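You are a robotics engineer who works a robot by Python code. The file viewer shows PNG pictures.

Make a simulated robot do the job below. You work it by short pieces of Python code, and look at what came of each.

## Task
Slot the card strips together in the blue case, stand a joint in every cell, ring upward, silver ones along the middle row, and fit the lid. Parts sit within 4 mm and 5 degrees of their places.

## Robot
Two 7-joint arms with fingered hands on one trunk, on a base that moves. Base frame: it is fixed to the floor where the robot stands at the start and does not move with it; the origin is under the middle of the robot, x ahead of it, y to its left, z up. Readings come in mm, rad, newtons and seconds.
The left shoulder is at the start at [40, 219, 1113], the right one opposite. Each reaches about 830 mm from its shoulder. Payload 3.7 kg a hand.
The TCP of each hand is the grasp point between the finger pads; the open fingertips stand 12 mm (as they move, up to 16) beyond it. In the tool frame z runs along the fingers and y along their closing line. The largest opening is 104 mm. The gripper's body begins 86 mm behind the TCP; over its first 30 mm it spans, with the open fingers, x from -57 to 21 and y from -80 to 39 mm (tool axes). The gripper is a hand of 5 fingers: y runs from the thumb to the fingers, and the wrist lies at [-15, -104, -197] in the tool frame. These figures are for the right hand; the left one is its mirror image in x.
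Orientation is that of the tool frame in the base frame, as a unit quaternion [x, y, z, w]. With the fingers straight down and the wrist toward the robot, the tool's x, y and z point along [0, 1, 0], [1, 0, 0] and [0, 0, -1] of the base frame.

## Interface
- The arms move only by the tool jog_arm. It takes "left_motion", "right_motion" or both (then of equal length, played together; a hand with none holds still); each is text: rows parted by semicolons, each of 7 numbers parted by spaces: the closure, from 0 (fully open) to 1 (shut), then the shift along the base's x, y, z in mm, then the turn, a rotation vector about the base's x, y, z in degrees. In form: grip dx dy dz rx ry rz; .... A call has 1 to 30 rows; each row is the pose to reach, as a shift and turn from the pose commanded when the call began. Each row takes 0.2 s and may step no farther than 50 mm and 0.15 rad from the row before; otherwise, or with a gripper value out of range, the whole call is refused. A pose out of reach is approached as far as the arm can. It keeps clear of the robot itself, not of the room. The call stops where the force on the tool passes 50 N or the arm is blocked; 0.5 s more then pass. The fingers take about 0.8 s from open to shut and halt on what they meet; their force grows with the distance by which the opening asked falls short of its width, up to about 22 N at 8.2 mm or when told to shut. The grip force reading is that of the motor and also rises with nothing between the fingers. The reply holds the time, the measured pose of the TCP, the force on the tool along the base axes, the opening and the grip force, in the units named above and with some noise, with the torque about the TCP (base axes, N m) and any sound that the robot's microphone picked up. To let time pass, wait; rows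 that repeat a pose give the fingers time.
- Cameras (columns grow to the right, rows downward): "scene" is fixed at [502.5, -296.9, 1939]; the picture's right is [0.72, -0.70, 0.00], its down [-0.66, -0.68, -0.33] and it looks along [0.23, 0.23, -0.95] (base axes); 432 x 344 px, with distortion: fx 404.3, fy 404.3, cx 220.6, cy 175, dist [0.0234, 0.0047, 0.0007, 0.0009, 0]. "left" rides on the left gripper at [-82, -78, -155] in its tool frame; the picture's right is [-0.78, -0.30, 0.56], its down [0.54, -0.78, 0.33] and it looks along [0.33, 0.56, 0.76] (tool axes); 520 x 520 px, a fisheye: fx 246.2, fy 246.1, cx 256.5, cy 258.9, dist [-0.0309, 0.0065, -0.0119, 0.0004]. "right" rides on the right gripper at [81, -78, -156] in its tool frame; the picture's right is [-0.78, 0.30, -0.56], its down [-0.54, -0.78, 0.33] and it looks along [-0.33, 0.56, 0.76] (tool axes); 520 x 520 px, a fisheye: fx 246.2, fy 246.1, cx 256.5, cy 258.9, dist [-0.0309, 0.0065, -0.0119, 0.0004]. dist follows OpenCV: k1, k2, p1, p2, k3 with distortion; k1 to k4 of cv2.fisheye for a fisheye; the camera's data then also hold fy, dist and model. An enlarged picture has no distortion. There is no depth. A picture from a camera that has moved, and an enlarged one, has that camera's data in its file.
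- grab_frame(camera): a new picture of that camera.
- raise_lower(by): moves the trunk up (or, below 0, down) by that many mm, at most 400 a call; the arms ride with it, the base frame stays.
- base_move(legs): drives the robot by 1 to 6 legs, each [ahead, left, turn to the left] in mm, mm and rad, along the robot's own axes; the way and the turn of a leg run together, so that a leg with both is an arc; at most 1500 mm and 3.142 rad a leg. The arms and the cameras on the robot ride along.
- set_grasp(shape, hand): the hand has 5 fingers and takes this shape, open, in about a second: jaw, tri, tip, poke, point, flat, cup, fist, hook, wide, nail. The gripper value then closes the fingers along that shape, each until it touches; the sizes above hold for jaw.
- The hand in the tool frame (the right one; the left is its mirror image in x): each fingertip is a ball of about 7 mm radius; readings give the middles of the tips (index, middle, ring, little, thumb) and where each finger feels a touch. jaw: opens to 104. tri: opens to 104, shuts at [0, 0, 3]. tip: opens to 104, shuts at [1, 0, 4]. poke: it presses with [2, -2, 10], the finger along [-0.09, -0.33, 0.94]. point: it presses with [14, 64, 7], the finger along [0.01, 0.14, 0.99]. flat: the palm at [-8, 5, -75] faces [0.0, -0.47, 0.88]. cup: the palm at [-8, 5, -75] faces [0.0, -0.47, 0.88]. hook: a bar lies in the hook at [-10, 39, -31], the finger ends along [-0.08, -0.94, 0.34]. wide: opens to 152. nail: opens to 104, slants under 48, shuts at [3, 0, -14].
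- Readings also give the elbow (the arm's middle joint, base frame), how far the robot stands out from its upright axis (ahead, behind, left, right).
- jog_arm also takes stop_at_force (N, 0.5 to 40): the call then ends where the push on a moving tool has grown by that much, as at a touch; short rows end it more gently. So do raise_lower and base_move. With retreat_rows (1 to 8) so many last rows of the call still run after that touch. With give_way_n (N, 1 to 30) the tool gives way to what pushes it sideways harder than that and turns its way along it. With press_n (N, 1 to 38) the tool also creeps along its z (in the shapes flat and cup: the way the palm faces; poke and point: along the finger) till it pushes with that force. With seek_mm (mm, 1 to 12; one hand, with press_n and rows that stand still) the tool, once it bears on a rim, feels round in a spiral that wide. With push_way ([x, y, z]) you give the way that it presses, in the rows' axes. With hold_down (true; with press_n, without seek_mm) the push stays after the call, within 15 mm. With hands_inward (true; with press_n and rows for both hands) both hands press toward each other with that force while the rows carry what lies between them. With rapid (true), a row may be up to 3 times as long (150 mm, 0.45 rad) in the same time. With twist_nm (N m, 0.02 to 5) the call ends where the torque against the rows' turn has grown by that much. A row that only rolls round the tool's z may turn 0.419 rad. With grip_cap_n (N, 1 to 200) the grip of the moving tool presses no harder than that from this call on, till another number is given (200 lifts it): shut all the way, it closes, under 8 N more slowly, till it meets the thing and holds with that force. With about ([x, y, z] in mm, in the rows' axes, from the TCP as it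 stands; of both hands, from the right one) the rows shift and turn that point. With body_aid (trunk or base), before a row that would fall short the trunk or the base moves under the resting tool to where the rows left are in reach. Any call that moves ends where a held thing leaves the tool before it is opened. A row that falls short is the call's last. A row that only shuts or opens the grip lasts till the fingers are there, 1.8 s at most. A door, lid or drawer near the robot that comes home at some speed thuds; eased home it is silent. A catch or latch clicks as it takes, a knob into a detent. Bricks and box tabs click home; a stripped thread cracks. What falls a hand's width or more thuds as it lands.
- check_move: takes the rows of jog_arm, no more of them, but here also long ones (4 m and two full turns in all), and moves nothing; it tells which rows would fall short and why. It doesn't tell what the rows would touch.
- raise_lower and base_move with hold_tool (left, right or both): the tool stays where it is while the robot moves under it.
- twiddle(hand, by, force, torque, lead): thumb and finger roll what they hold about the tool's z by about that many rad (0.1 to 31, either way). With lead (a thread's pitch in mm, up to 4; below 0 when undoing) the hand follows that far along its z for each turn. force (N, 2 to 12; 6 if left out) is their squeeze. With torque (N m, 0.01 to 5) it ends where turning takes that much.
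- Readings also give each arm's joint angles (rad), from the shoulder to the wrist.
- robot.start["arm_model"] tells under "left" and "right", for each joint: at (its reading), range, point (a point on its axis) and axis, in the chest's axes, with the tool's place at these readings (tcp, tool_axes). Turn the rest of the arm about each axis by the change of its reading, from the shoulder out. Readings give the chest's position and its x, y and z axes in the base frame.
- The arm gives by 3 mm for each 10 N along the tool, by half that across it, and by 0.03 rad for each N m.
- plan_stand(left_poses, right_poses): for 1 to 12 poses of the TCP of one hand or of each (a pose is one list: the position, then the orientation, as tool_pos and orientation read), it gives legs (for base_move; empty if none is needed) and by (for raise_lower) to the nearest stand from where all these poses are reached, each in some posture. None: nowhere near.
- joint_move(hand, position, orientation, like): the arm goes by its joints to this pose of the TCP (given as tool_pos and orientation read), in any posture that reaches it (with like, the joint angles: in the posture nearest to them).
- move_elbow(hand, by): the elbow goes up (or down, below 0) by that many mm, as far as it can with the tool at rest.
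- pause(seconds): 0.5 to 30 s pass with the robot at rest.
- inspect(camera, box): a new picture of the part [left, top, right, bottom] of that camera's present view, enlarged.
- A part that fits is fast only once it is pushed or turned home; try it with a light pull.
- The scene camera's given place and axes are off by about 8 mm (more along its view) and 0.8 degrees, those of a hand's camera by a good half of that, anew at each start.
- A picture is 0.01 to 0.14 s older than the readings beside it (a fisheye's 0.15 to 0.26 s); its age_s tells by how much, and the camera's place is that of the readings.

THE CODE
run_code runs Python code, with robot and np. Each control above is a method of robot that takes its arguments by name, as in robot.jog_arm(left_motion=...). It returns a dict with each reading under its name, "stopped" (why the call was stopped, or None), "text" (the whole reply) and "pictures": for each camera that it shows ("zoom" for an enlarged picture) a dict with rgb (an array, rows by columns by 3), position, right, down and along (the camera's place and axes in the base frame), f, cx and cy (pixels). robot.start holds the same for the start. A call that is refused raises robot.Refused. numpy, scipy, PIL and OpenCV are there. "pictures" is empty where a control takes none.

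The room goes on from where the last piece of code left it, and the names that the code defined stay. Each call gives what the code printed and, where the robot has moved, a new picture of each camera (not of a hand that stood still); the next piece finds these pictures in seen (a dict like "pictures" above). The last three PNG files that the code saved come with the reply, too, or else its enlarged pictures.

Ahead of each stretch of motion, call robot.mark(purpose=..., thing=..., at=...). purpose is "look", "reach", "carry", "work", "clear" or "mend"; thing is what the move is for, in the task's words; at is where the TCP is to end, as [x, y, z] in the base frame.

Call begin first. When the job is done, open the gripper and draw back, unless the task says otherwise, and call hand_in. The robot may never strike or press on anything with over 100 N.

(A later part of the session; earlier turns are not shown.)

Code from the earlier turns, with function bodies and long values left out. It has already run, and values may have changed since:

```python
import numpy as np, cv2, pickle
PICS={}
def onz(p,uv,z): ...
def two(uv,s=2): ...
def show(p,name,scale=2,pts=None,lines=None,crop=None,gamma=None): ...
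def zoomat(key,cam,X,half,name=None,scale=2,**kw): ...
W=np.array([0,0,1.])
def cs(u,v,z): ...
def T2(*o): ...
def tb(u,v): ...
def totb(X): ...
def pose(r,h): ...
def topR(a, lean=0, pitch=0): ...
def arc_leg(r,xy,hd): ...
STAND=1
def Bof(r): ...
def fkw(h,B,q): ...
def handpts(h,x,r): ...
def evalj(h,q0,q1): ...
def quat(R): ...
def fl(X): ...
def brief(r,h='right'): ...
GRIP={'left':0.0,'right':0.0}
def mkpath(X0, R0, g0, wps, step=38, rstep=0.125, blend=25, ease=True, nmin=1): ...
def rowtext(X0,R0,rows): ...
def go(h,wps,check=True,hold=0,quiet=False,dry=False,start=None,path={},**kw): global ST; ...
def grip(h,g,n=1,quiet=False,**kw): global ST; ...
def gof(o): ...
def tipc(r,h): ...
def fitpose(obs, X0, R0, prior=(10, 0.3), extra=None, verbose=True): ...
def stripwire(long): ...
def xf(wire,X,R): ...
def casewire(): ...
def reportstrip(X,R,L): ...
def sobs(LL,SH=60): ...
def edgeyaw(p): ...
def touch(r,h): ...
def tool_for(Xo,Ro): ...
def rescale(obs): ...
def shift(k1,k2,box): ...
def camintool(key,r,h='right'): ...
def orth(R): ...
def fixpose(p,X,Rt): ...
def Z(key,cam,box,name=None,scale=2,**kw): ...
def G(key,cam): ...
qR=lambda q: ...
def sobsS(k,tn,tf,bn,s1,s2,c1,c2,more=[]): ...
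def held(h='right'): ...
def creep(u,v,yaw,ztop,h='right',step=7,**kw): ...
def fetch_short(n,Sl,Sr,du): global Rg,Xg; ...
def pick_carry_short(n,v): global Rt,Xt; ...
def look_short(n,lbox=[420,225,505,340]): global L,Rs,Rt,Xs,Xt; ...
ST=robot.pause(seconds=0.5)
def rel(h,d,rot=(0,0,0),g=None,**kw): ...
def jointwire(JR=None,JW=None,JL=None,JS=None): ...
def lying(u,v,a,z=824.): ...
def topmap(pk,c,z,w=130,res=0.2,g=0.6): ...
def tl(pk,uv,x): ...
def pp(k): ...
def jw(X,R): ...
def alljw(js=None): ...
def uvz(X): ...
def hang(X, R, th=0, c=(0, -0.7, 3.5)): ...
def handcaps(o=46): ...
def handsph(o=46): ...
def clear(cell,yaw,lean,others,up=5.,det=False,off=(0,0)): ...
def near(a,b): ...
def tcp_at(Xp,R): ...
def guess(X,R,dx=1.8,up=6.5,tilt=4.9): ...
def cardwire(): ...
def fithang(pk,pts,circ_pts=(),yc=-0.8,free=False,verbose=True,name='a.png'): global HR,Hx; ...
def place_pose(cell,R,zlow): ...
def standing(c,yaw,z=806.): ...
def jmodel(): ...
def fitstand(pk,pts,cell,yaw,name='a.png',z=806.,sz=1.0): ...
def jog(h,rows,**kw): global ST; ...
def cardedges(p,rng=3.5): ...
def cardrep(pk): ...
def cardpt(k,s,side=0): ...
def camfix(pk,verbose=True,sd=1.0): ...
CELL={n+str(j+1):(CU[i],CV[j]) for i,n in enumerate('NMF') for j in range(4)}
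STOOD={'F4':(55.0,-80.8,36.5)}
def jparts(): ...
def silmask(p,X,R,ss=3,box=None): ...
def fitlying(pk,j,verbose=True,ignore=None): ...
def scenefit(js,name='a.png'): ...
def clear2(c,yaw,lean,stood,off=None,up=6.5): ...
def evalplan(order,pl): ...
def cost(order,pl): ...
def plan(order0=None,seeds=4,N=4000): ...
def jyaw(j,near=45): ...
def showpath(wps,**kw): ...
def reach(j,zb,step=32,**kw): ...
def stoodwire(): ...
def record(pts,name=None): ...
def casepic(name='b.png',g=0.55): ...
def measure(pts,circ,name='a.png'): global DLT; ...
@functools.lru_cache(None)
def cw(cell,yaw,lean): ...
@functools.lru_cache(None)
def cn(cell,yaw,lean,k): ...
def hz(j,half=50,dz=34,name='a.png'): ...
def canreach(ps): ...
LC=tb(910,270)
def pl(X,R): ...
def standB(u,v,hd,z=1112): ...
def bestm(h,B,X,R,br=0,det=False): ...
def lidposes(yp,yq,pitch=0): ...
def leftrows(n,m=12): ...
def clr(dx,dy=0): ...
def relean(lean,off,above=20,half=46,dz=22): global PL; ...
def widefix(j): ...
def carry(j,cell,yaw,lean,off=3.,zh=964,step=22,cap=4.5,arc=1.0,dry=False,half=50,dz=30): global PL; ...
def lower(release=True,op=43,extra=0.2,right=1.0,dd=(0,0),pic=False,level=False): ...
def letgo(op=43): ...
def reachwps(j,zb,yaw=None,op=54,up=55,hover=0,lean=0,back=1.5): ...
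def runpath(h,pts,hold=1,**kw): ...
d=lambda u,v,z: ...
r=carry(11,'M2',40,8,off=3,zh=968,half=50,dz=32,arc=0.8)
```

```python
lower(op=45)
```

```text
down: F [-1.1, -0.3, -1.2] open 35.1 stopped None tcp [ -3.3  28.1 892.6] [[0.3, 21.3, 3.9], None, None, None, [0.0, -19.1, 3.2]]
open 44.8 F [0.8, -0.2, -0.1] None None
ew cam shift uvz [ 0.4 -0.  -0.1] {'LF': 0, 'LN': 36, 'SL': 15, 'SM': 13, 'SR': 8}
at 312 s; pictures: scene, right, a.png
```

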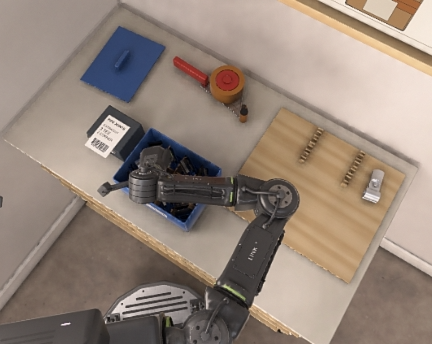

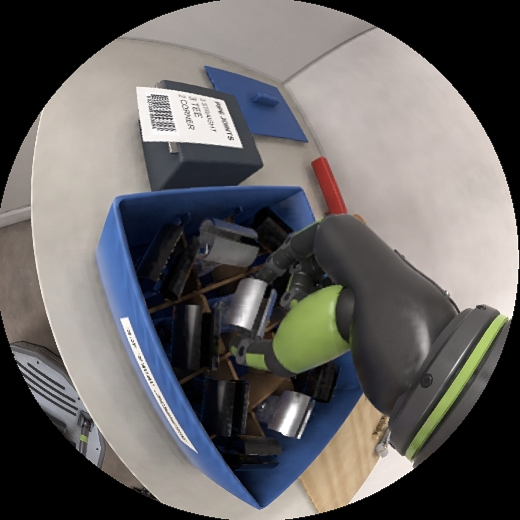

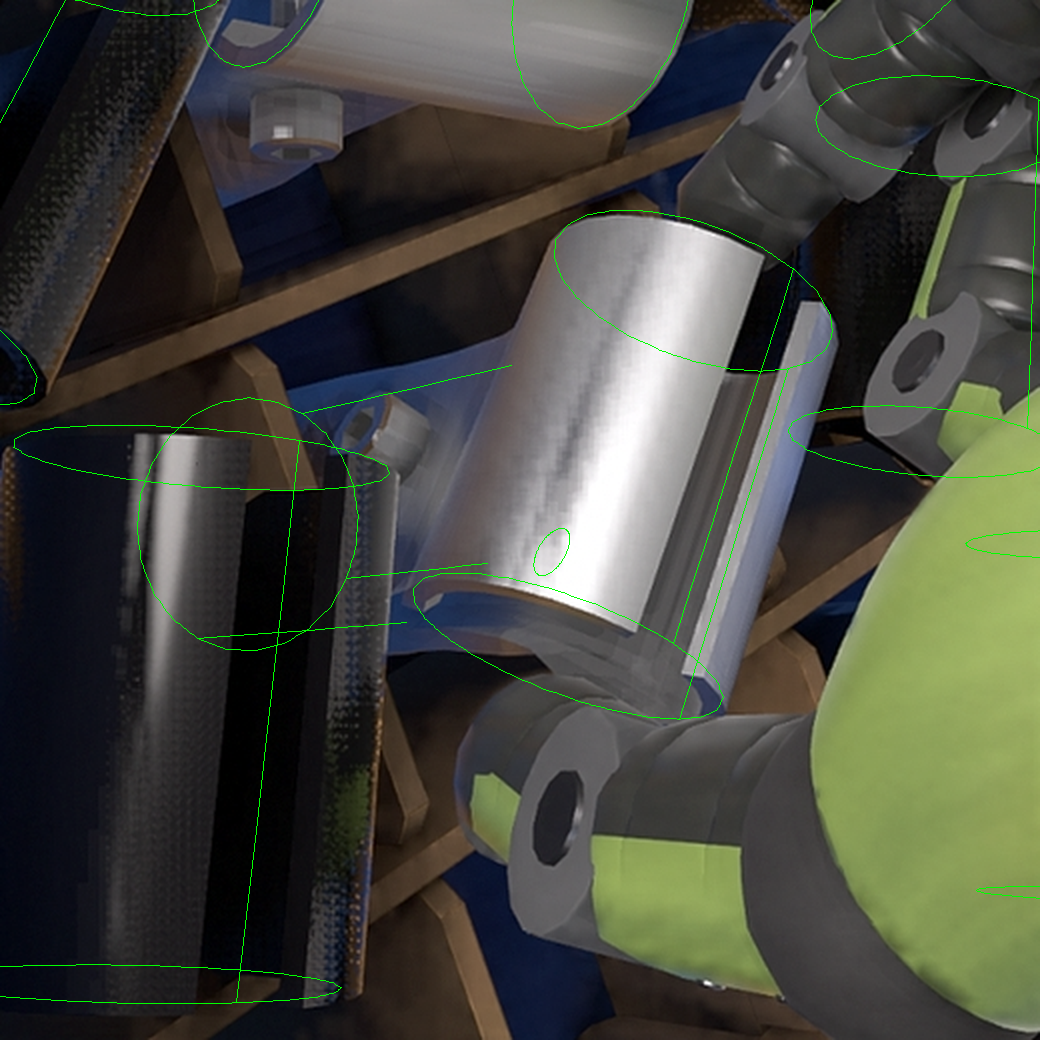

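```python
q=record(dict(A=(764,257),B=(636,629),C=(822,303),D=(704,675)))
assert np.hypot(*(q[:2]-CELL['M2']))<2.5
wps=reachwps(9,825,back=-1.5,lean=25); print(len(mkpath(*pose(ST,'right'),GRIP['right'],wps,step=34)))
r=reach(9,825,back=-1.5,lean=25,step=34); casepic()
```

```text
M2 stands at [ -0.1  26.4  39.3 804.6] off target [-0.1 -0.9] rms 0.42
23
t 317.4 stopped None | tcp uvz [ 921.5 -600.9  826.3] case [ 274.3 -504.7] yaw 100.0 z-axis [0.411, 0.076, -0.908] | F [0.8, -1.4, 0.1] M [-0.04, 0.0, 0.0] open 53.4 gf 0.0
   q [1.36, 1.52, -1.87, 0.6, 2.79, -1.31, -2.37] elbow [ 602. -628. 1092.] chest z 1102.1 tips [[0.2, 34.4, 4.7], [-8.4, -4.3, -47.3], [-24.7, -7.0, -55.1], [-36.4, -8.3, -62.3], [0.5, -35.1, 3.1]]
   > right joints allow a turn about the tool's z of: [1.745, -0.349]
   err [ 1.7  0.8 -1.7] [0.07, 0.35, 0.17] rows 24
at 317 s; pictures: scene, right, a.png, b.png
```

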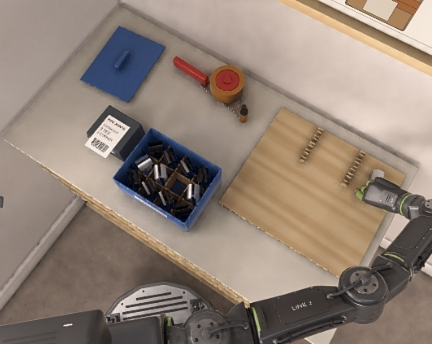

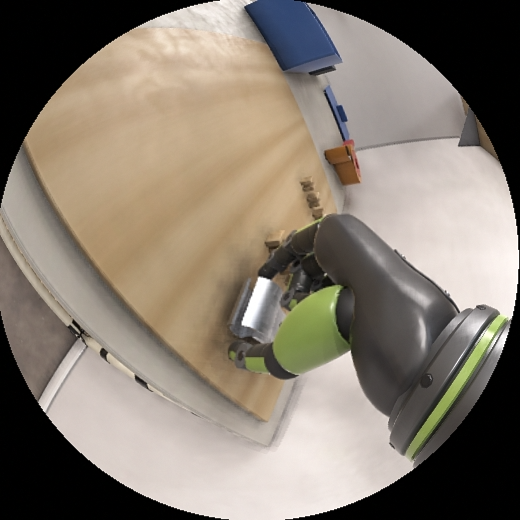

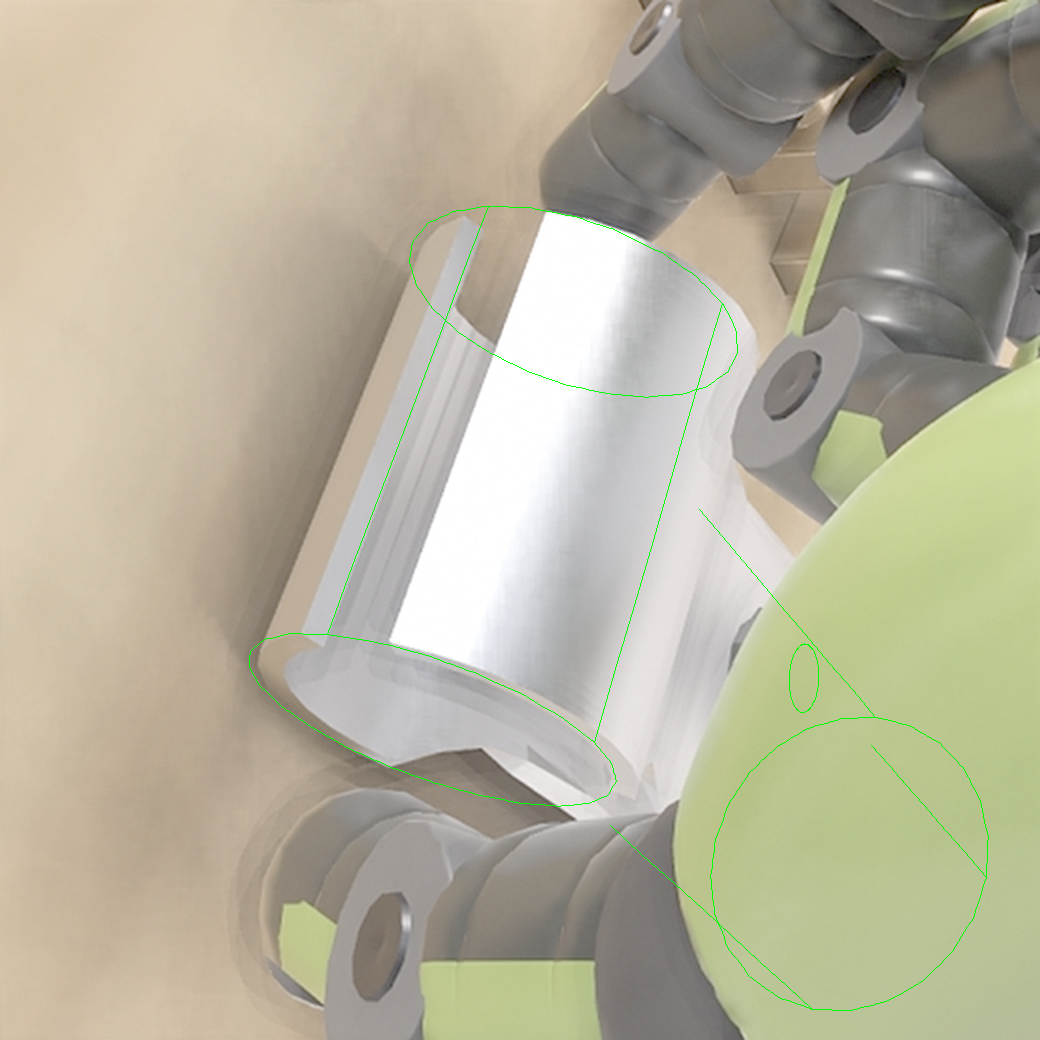

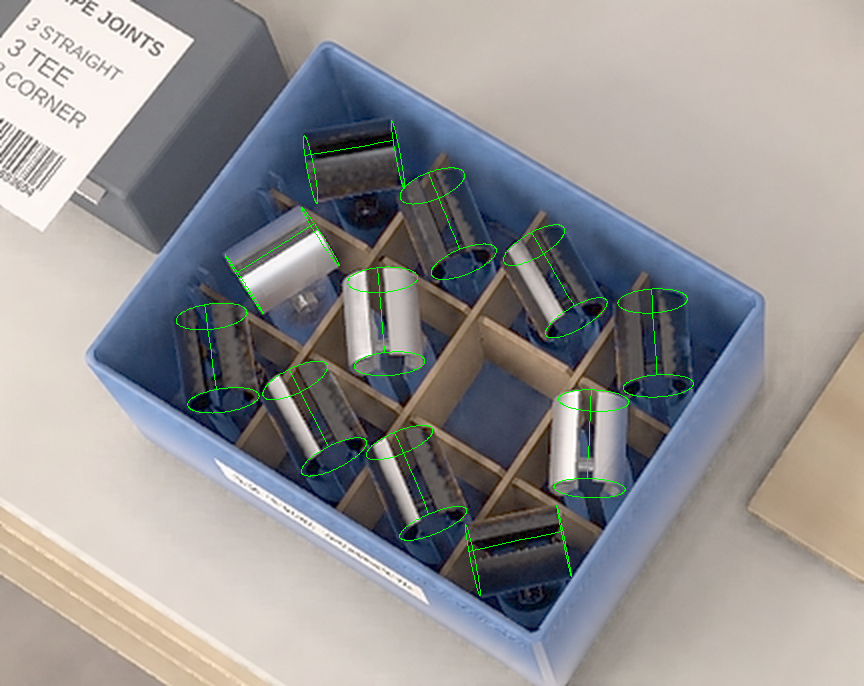

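```python
print([(y,l,np.round(clear2(CELL['M3'],y,l,list(STOOD.values()),off=0,up=6)[1],1)) for y in (36,40,44,48) for l in (0,8)])
r=carry(9,'M3',42,6,off=-1,zh=968,half=50,dz=30,arc=0.1)
```

```text
[(36, 0, np.float64(11.4)), (36, 8, np.float64(10.8)), (40, 0, np.float64(13.3)), (40, 8, np.float64(12.8)), (44, 0, np.float64(12.9)), (44, 8, np.float64(12.6)), (48, 0, np.float64(12.8)), (48, 8, np.float64(12.7))]
CHECK 28 every row is in reach
{'step': 28, 'rstep': 0.135}
closed: open 35.0 gf 4.0 [[-0.2, 18.8, 4.0], None, None, None, [-0.1, -20.8, 3.4]] [0.4, 23.9, 3.6] [0.2, -27.3, 2.8]
t 325.6 stopped None | tcp uvz [ 649.4 -125.   972.5] case [  2.2 -28.8] yaw 42.0 z-axis [0.07, -0.082, -0.994] | F [-0.5, -0.5, -1.5] M [0.04, -0.05, 0.02] open 35.0 gf 4.8
   q [1.66, 0.92, -1.41, 2.23, 1.1, -1.62, 1.21] elbow [ 682. -454. 1127.] chest z 1104.3 tips [[0.4, 23.9, 3.6], [-8.2, -3.6, -56.0], [-25.3, -4.7, -62.8], [-37.1, -5.9, -68.4], [0.2, -27.3, 2.8]]
   > left_mean force: [-0.19, 0.1, 0.02]
   > right_mean force: [-0.13, -0.06, -1.55]
   > right_touch: [[-0.6, 18.3, 4.4], -, -, -, [0.3, -20.8, 2.3]]
   > right joints allow a turn about the tool's z of: [2.269, -3.84]
   err [ 1.3 -1.1  1.2] [-0.21, -0.05, -0.02] rows 30
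hw9 cam shift uvz [-2.8  2.2  0.9] {'LF': 12, 'LN': 43, 'SL': 16, 'SM': 4, 'SR': 32}
at 326 s; pictures: scene, right, a.png
```

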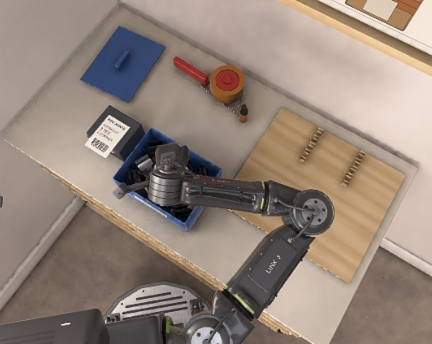

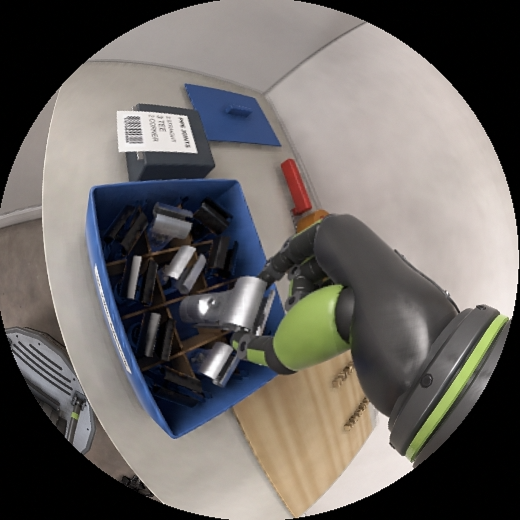

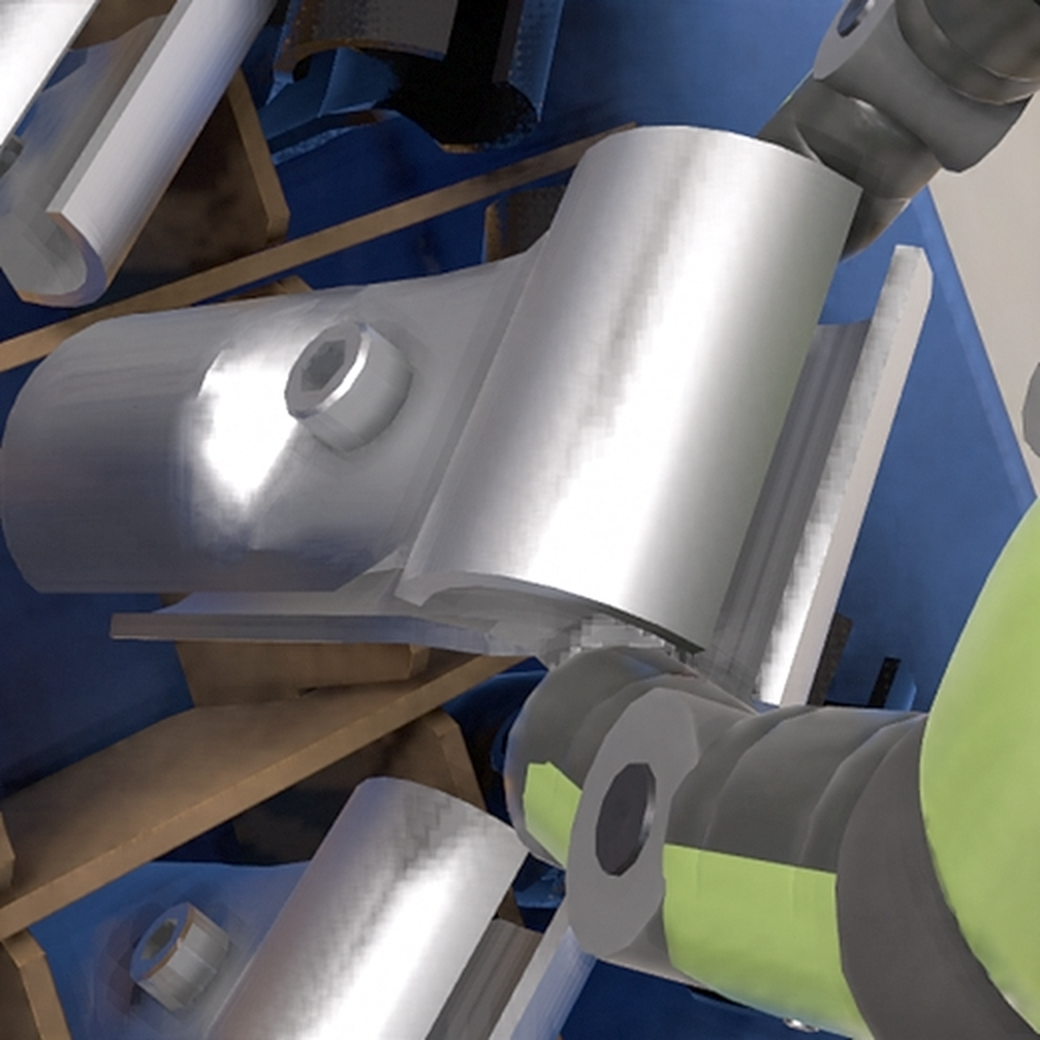

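```python
measure(dict(A=(861,189),B=(704,650),C=(921,248),E=(38,591),F=(111,639),H=(323,364)),[(0,480),(12,405),(55,348)],name='a.png')
print([(dx,clr(dx)) for dx in (0,4,8,12,16)])
```

```text
ring centre tool [ 2.3 -0.8  7.4] pinch in joint frame [0.  4.6 1. ] model [ 4.3  4.6 77.  15.1] rms 1.59
foot-pinch (xh,y,z) [ 13.9  -0.  -80.4] tilt top->xh -9.1, ->y 0.0 foot case [ -7.8 -19.2 888.8] ring case [  0.6 -28.2 964.9]
move uvz [ 10.6 -10.3 -82.6] final pinch [  9.5 -37.5 887.5] clear wall/neighbour [39.   3.7]
[(0, [39.0, 3.7]), (4, [41.6, 7.4]), (8, [44.3, 11.1]), (12, [42.2, 12.8]), (16, [39.8, 12.1])]
at 326 s; pictures: a.png
```

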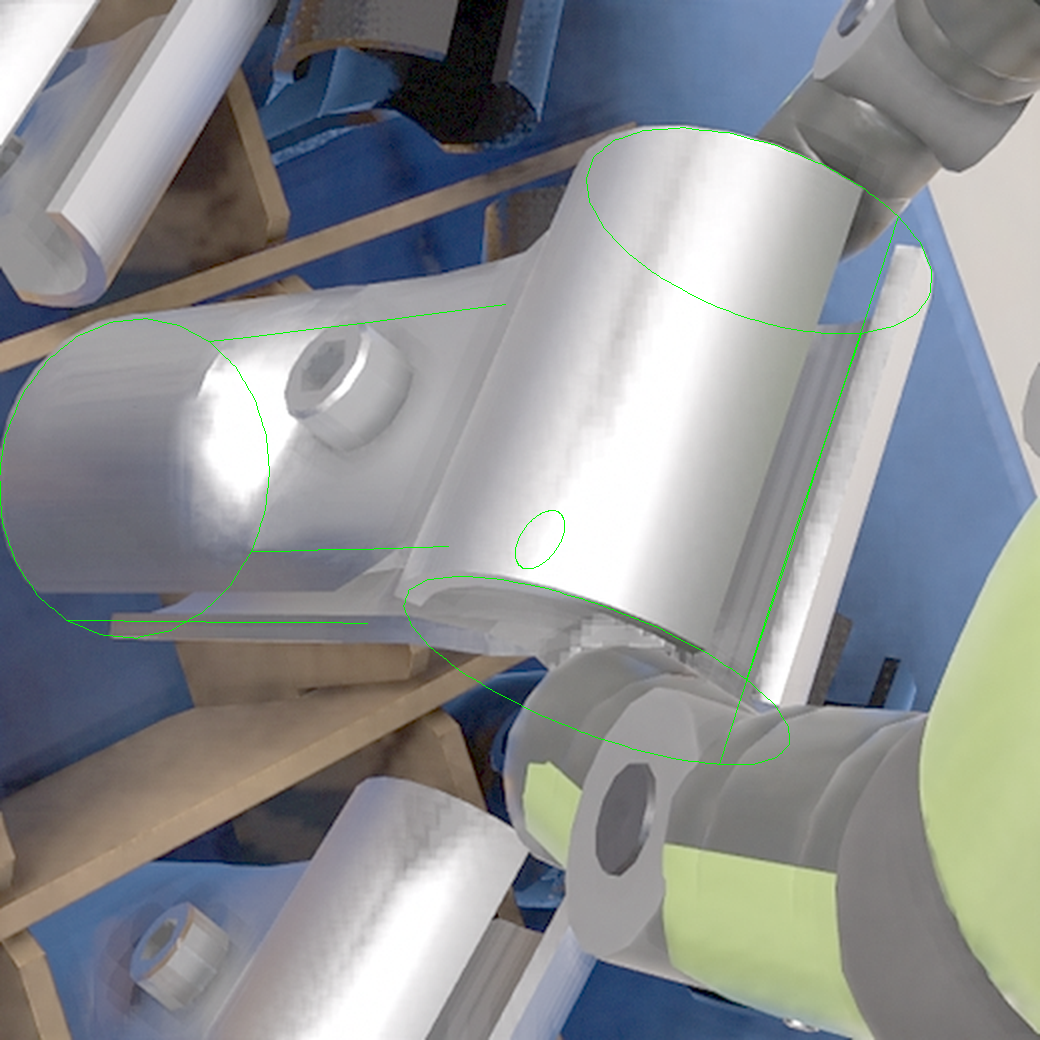

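```python
relean(14,-4.5,above=64,half=54,dz=36)
```

```text
t 327.3 stopped None | tcp uvz [ 651.3 -128.3  954.7] case [  4.2 -32. ] yaw 42.1 z-axis [0.163, -0.183, -0.969] | F [0.2, -0.2, -1.7] M [0.0, -0.04, 0.03] open 35.0 gf 4.4
   q [1.66, 0.86, -1.5, 2.24, 1.01, -1.7, 1.22] elbow [ 685. -434. 1128.] chest z 1104.6 tips [[0.4, 23.9, 3.6], [-8.2, -3.6, -56.0], [-25.3, -4.7, -62.8], [-37.1, -5.9, -68.4], [0.9, -27.2, 3.1]]
   > left_mean force: [0.01, 0.51, -0.14]
   > right_mean force: [-0.04, -0.07, -1.53]
   > right_touch: [[-0.2, 19.2, 3.4], -, -, -, [-0.2, -20.9, 2.7]]
   > right joints allow a turn about the tool's z of: [2.094, -4.014]
hw9 cam shift uvz [-0.3  1.1 -0.5] {'LF': 14, 'LN': 31, 'SL': 22, 'SM': 46, 'SR': 23}
at 327 s; pictures: scene, right, a.png
```

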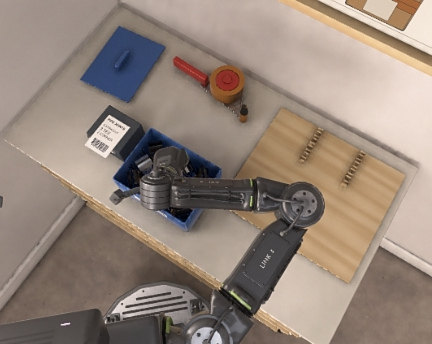

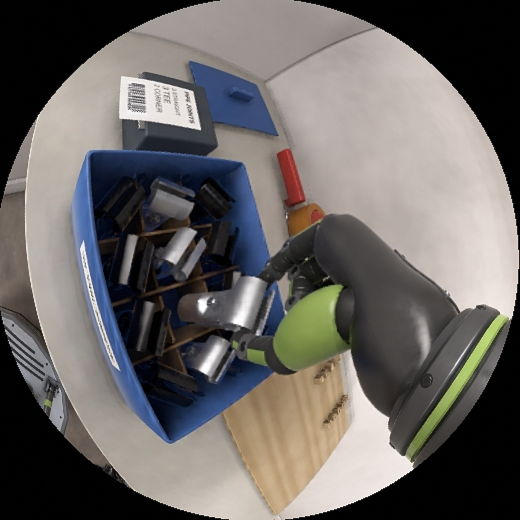

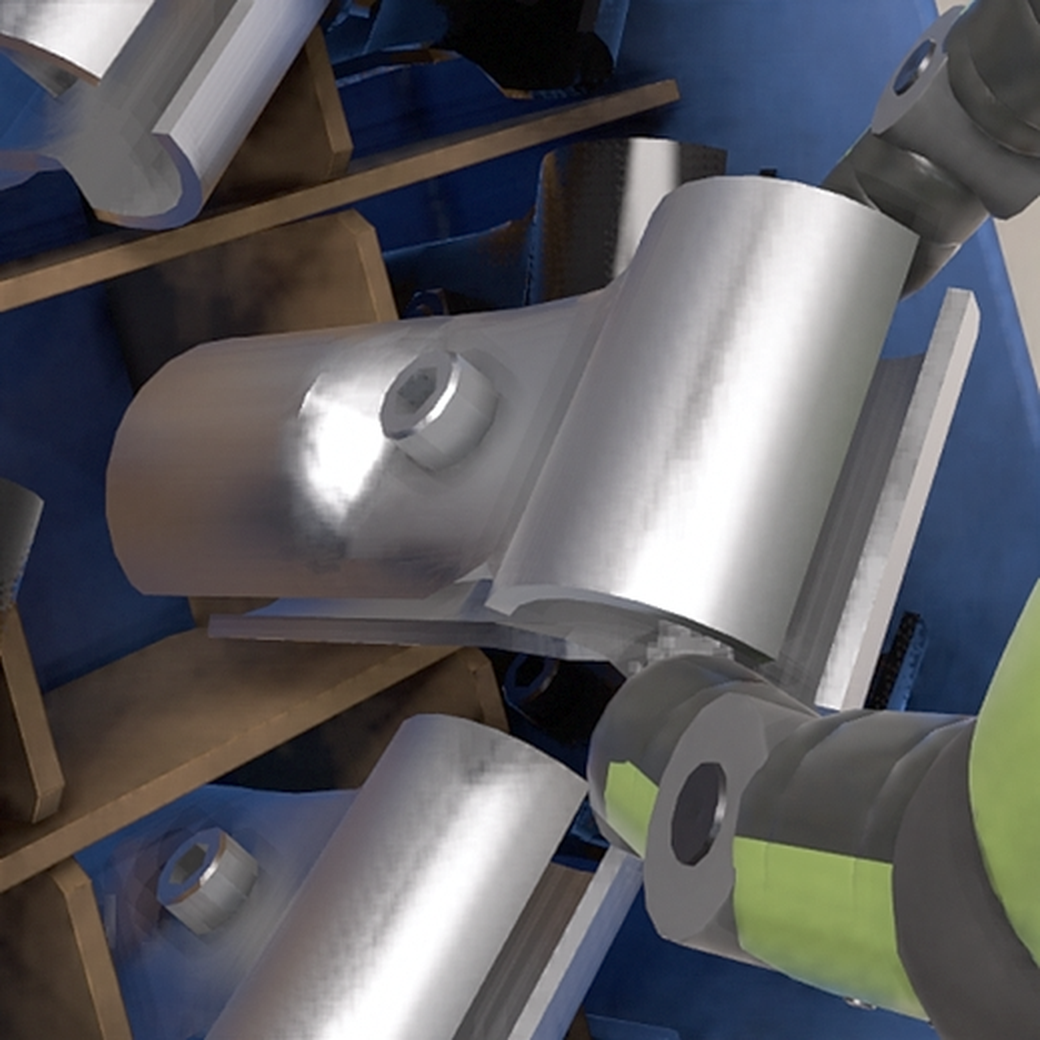

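```python
measure(dict(A=(918,237),B=(775,660),C=(971,291),D=(839,709),E=(141,594),F=(208,638),H=(417,390)),[(107,495),(120,425),(160,370)],name=None)
```

```text
ring centre tool [ 2.4 -0.8  7.4] pinch in joint frame [0.  4.5 0.9] model [ 4.3  4.6 77.  15.1] rms 1.31
foot-pinch (xh,y,z) [  5.1  -0.2 -81.4] tilt top->xh -2.9, ->y 0.1 foot case [  0.4 -29.5 870.1] ring case [  3.2 -32.2 947. ]
move uvz [ -0.1   1.1 -64.2] final pinch [  3.6 -30.8 886.8] clear wall/neighbour [39.1 11.7]
at 327 s; pictures: none, as the robot has not moved
```

```python
lower(op=45)
```

```text
righting [-3.1  2.9 -0.7]
down: F [0.3, -0.1, 1.3] open 35.0 stopped None tcp [  2.1 -27.1 890.2] [[-0.3, 19.6, 4.1], None, None, None, [0.1, -20.5, 2.2]]
open 45.3 F [-0.1, -0.1, -0.6] None None
ew cam shift uvz [-0.3  0.6  1.8] {'LF': 3, 'LN': 18, 'SL': 14, 'SM': 17, 'SR': 18}
at 331 s; pictures: scene, right, a.png
```

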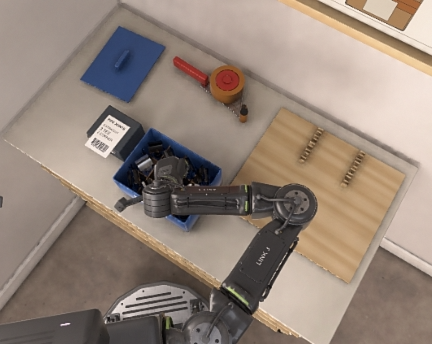

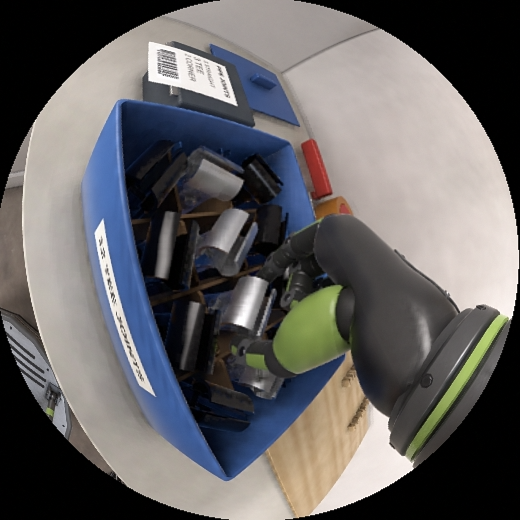

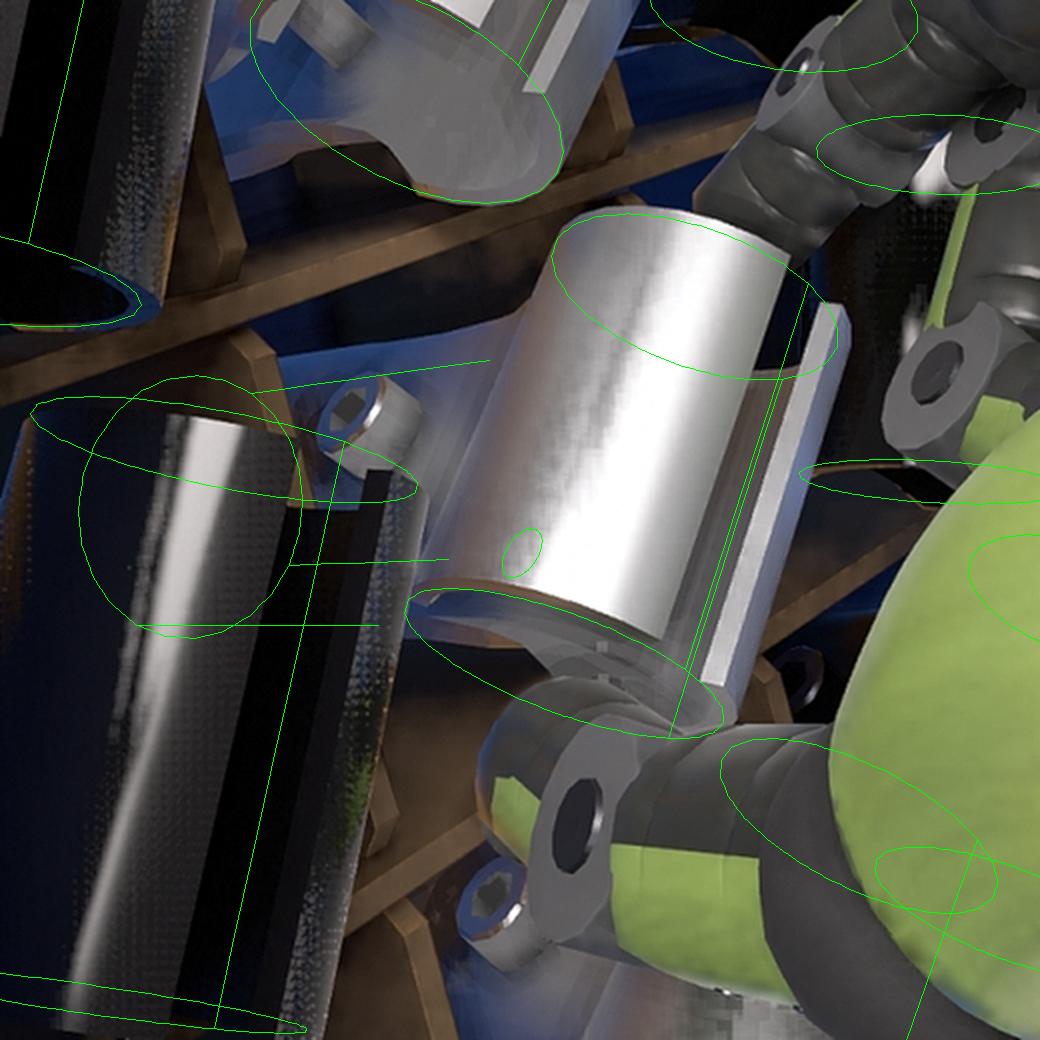

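```python
q=record(dict(A=(790,256),B=(660,639),C=(841,304),D=(724,686),H=(349,408)))
NOM={n+str(j+1):((i-1)*54.6,(1.5-j)*54.6) for i,n in enumerate('NMF') for j in range(4)}
for c in CELL: print(c,np.round(STOOD[c],1),'from grid centre %.1f'%np.hypot(*(np.array(STOOD[c][:2])-NOM[c])))
S_,R_=PICS['lidS'],PICS['lidR']
for n,a,b in [('far-left',(396,66),(457,712)),('far-right',(741,220),(757,777)),('near-left',(105,463),(268,977)),('near-right',(463,632),(705,1006)),('handle near top',(372,366),(538,858)),('handle far top',(455,251),(570,789))]:
    X,e=T2((S_,a),(R_,b)); print(n,uvz(X),np.round(e,1))
zoomat('lidN','right',LC+812*W,34,'a.png',gamma=0.6)
```

```text
M3 stands at [  1.7 -27.3  41.5 804.7] off target [ 1.7 -0. ] rms 0.81
N1 [-53.9  79.9  43.6] from grid centre 2.2
N2 [-53.9  27.2  60.6] from grid centre 0.7
N3 [-54.3 -27.5  56.2] from grid centre 0.4
N4 [-55.8 -82.  134.3] from grid centre 1.2
M1 [ -0.9  82.6 -23. ] from grid centre 1.1
M2 [-0.1 26.4 39.3] from grid centre 0.9
M3 [  1.7 -27.3  41.5] from grid centre 1.7
M4 [  0.9 -82.5  30.7] from grid centre 1.1
F1 [ 55.6  82.8 -47.3] from grid centre 1.4
F2 [53.3 29.6 55.2] from grid centre 2.6
F3 [ 55.8 -26.8  61.9] from grid centre 1.3
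F4 [ 55.  -80.8  36.5] from grid centre 1.2
far-left [1020.8  372.5  811.5] [0.6 0.6]
far-right [1034.5  192.1  812.6] [0.3 0.3]
near-left [788.2 355.7 809. ] [0.7 0.7]
near-right [799.6 170.2 819. ] [0.5 0.5]
handle near top [877.1 269.9 836.1] [1.2 1.2]
handle far top [943.6 276.2 834.5] [0.6 0.6]
at 331 s; pictures: a.png
```

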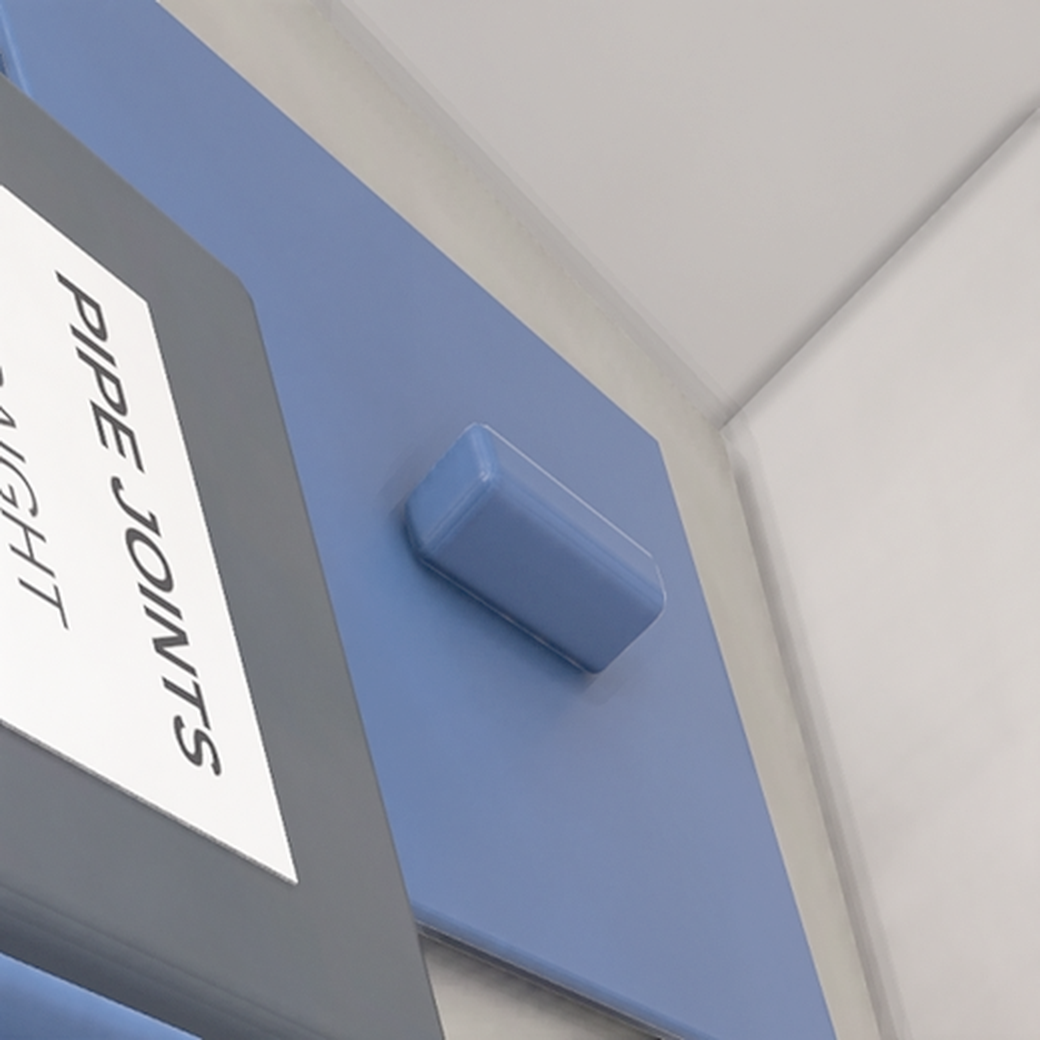

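```python
G('Lnow','left'); show(PICS['Lnow'],'a.png',scale=2,gamma=0.8); show(PICS['back'],'b.png',scale=2,gamma=0.8)
print(uvz(np.array(PICS['Lnow']['position'])),uvz(np.array(PICS['back']['position'])))
```

```text
[ 364.9   67.  1187.9] [ 635.2 -244.2 1145.4]
at 331 s; pictures: a.png, b.png
```

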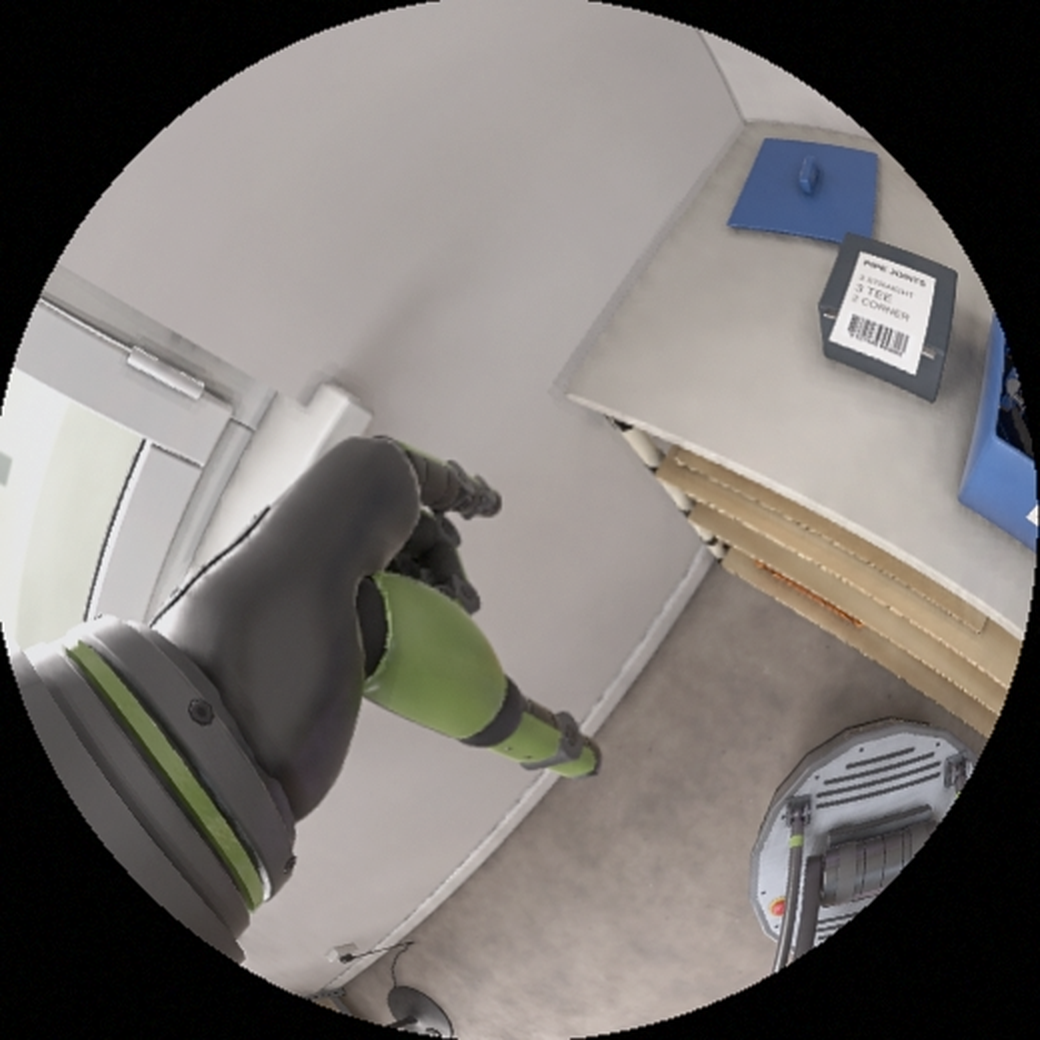

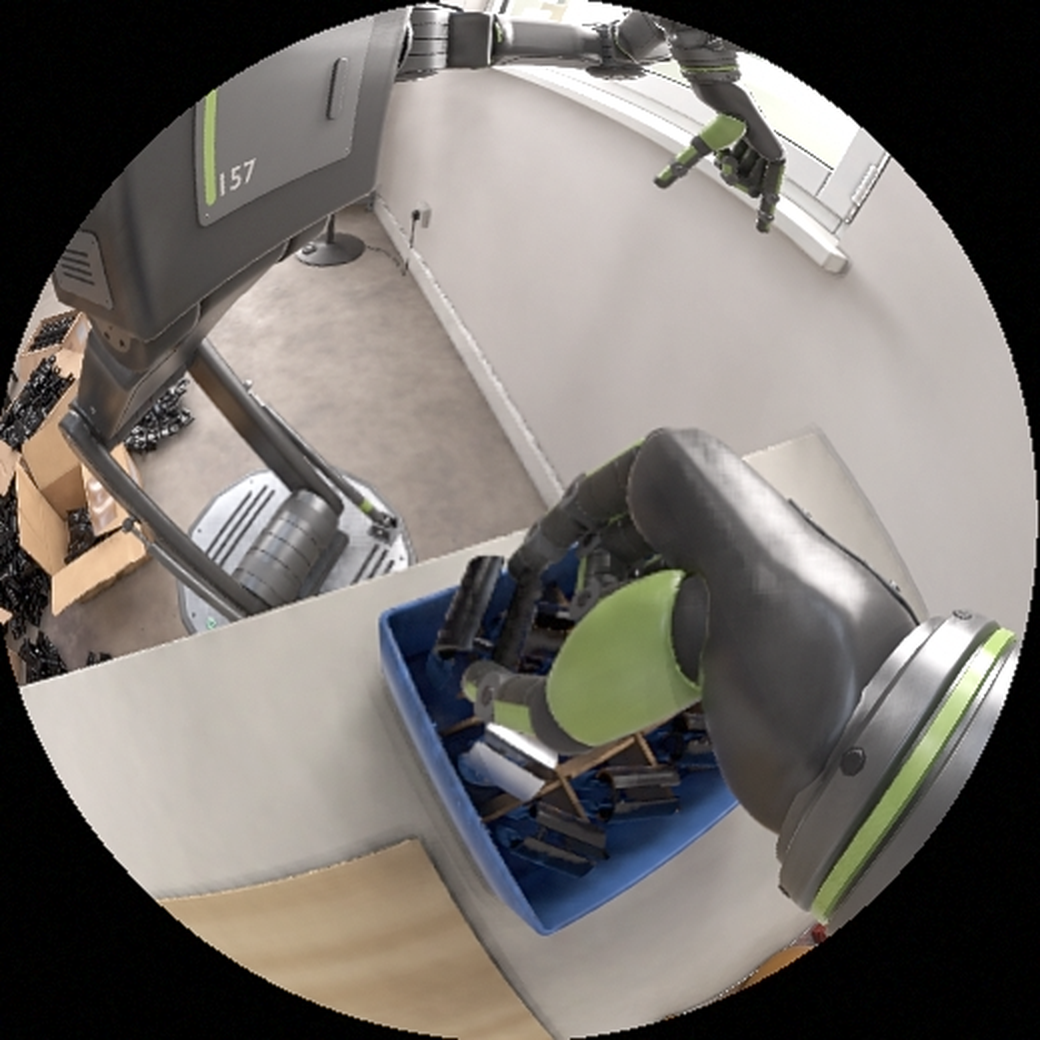

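```python
for n,a,b in [('sill front top',(352,403),(836,255)),('sill wall top',(322,383),(848,256)),('table corner',(565,395),(812,430)),('hinge',(165,372),(864,190))]:
    X,e=T2((PICS['Lnow'],a),(PICS['back'],b)); print(n,uvz(X),np.round(e,1))
for uv in ((625,700),(500,835),(700,585)): print('skirting',uvz(onz(PICS['Lnow'],two(uv),0)))
x,y,th=ST['robot x, y, heading']; B0=totb(np.array([x,y,0])); h0=np.degrees(th)-13.87; print(B0,h0)
Lp=np.vstack([tipc(ST,'left'),ST['left_elbow'],PICS['Lnow']['position']]); XL,RL=pose(ST,'left'); Lp=np.vstack([Lp,XL+RL@np.array([0,50,-75])])
rel_=np.array([totb(p)-B0 for p in Lp])
def rot2(a): a=np.radians(a); return np.array([[np.cos(a),-np.sin(a)],[np.sin(a),np.cos(a)]])
for (ue,ve,he) in ((198,-100,90),(198,-120,90),(198,-130,95),(198,-140,100)):
    mx=[]
    for f in np.linspace(0,1,11):
        b=B0+(np.array([ue,ve])-B0)*f; q=rel_@rot2((he-h0)*f).T+b; i=q[:,1].argmax(); mx.append(q[i].round().tolist())
    B=standB(ue,ve,he,1105)
    print((ue,ve,he),mx[3::2],mx[-1],[round(bestm('right',B,X,R),2) for X,R in lidposes(95,180)])
```

```text
sill front top [ 366.7  399.7 1028.4] [3.2 3.2]
sill wall top [ 365.6  446.9 1035.4] [0.1 0.1]
table corner [494.6 426.5 803.4] [2.5 2.5]
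hinge [ 301.7  521.9 1143.6] [5.2 5.2]
skirting [101.3 439.1   0. ]
skirting [-452.3  475.7    0. ]
skirting [446.1 443.1   0. ]
[ 192.9 -272.2] 41.59231456866369
(198, -100, 90) [[232.0, 302.0], [144.0, 335.0], [59.0, 353.0], [-23.0, 357.0]] [-62.0, 354.0] [np.float64(0.4), np.float64(0.43), np.float64(0.31), np.float64(0.41)]
(198, -120, 90) [[232.0, 296.0], [144.0, 325.0], [59.0, 339.0], [-23.0, 339.0]] [-62.0, 334.0] [np.float64(0.31), np.float64(0.35), np.float64(0.34), np.float64(0.4)]
(198, -130, 95) [[218.0, 293.0], [122.0, 317.0], [28.0, 323.0], [-60.0, 311.0]] [-101.0, 300.0] [np.float64(0.31), np.float64(0.35), np.float64(0.3), np.float64(0.42)]
(198, -140, 100) [[204.0, 291.0], [99.0, 308.0], [-2.0, 305.0], [-95.0, 281.0]] [-137.0, 262.0] [np.float64(0.29), np.float64(0.33), np.float64(0.3), np.float64(0.43)]
at 331 s; pictures: none, as the robot has not moved
```

```python
X0,R0=pose(ST,'right'); X1=X0+58*W-14*(R0[:,2]-R0[2,2]*W); Xe=tb(775,55)+1000*W
robot.mark(purpose='clear',thing='silver joint',at=Xe.tolist())
r=go('right',[(X1,R0,GRIP['right'],15),(Xe,topR(85),gof(70))],hold=1,path=dict(step=32))
zoomat('sc','scene',cs(0,0,890),46,'b.png',gamma=0.55,lines=stoodwire()); show(PICS['sc'],'a.png',gamma=0.55)
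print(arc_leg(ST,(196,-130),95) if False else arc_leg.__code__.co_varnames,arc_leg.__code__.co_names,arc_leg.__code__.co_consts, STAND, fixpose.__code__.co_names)
```

```text
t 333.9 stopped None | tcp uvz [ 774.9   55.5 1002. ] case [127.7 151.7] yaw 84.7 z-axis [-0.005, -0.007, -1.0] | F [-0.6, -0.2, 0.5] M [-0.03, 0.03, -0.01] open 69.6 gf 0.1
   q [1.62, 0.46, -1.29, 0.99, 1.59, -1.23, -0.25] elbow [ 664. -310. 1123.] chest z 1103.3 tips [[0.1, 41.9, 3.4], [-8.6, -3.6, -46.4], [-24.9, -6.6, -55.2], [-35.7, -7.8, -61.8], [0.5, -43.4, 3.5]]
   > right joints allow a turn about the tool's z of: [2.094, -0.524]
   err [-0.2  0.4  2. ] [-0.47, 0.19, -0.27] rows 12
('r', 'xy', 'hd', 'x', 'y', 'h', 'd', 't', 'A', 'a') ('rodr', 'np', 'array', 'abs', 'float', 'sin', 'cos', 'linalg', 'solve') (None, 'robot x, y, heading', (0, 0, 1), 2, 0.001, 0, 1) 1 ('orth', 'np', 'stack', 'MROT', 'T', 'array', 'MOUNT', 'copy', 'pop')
at 334 s; pictures: scene, right, b.png, a.png
```

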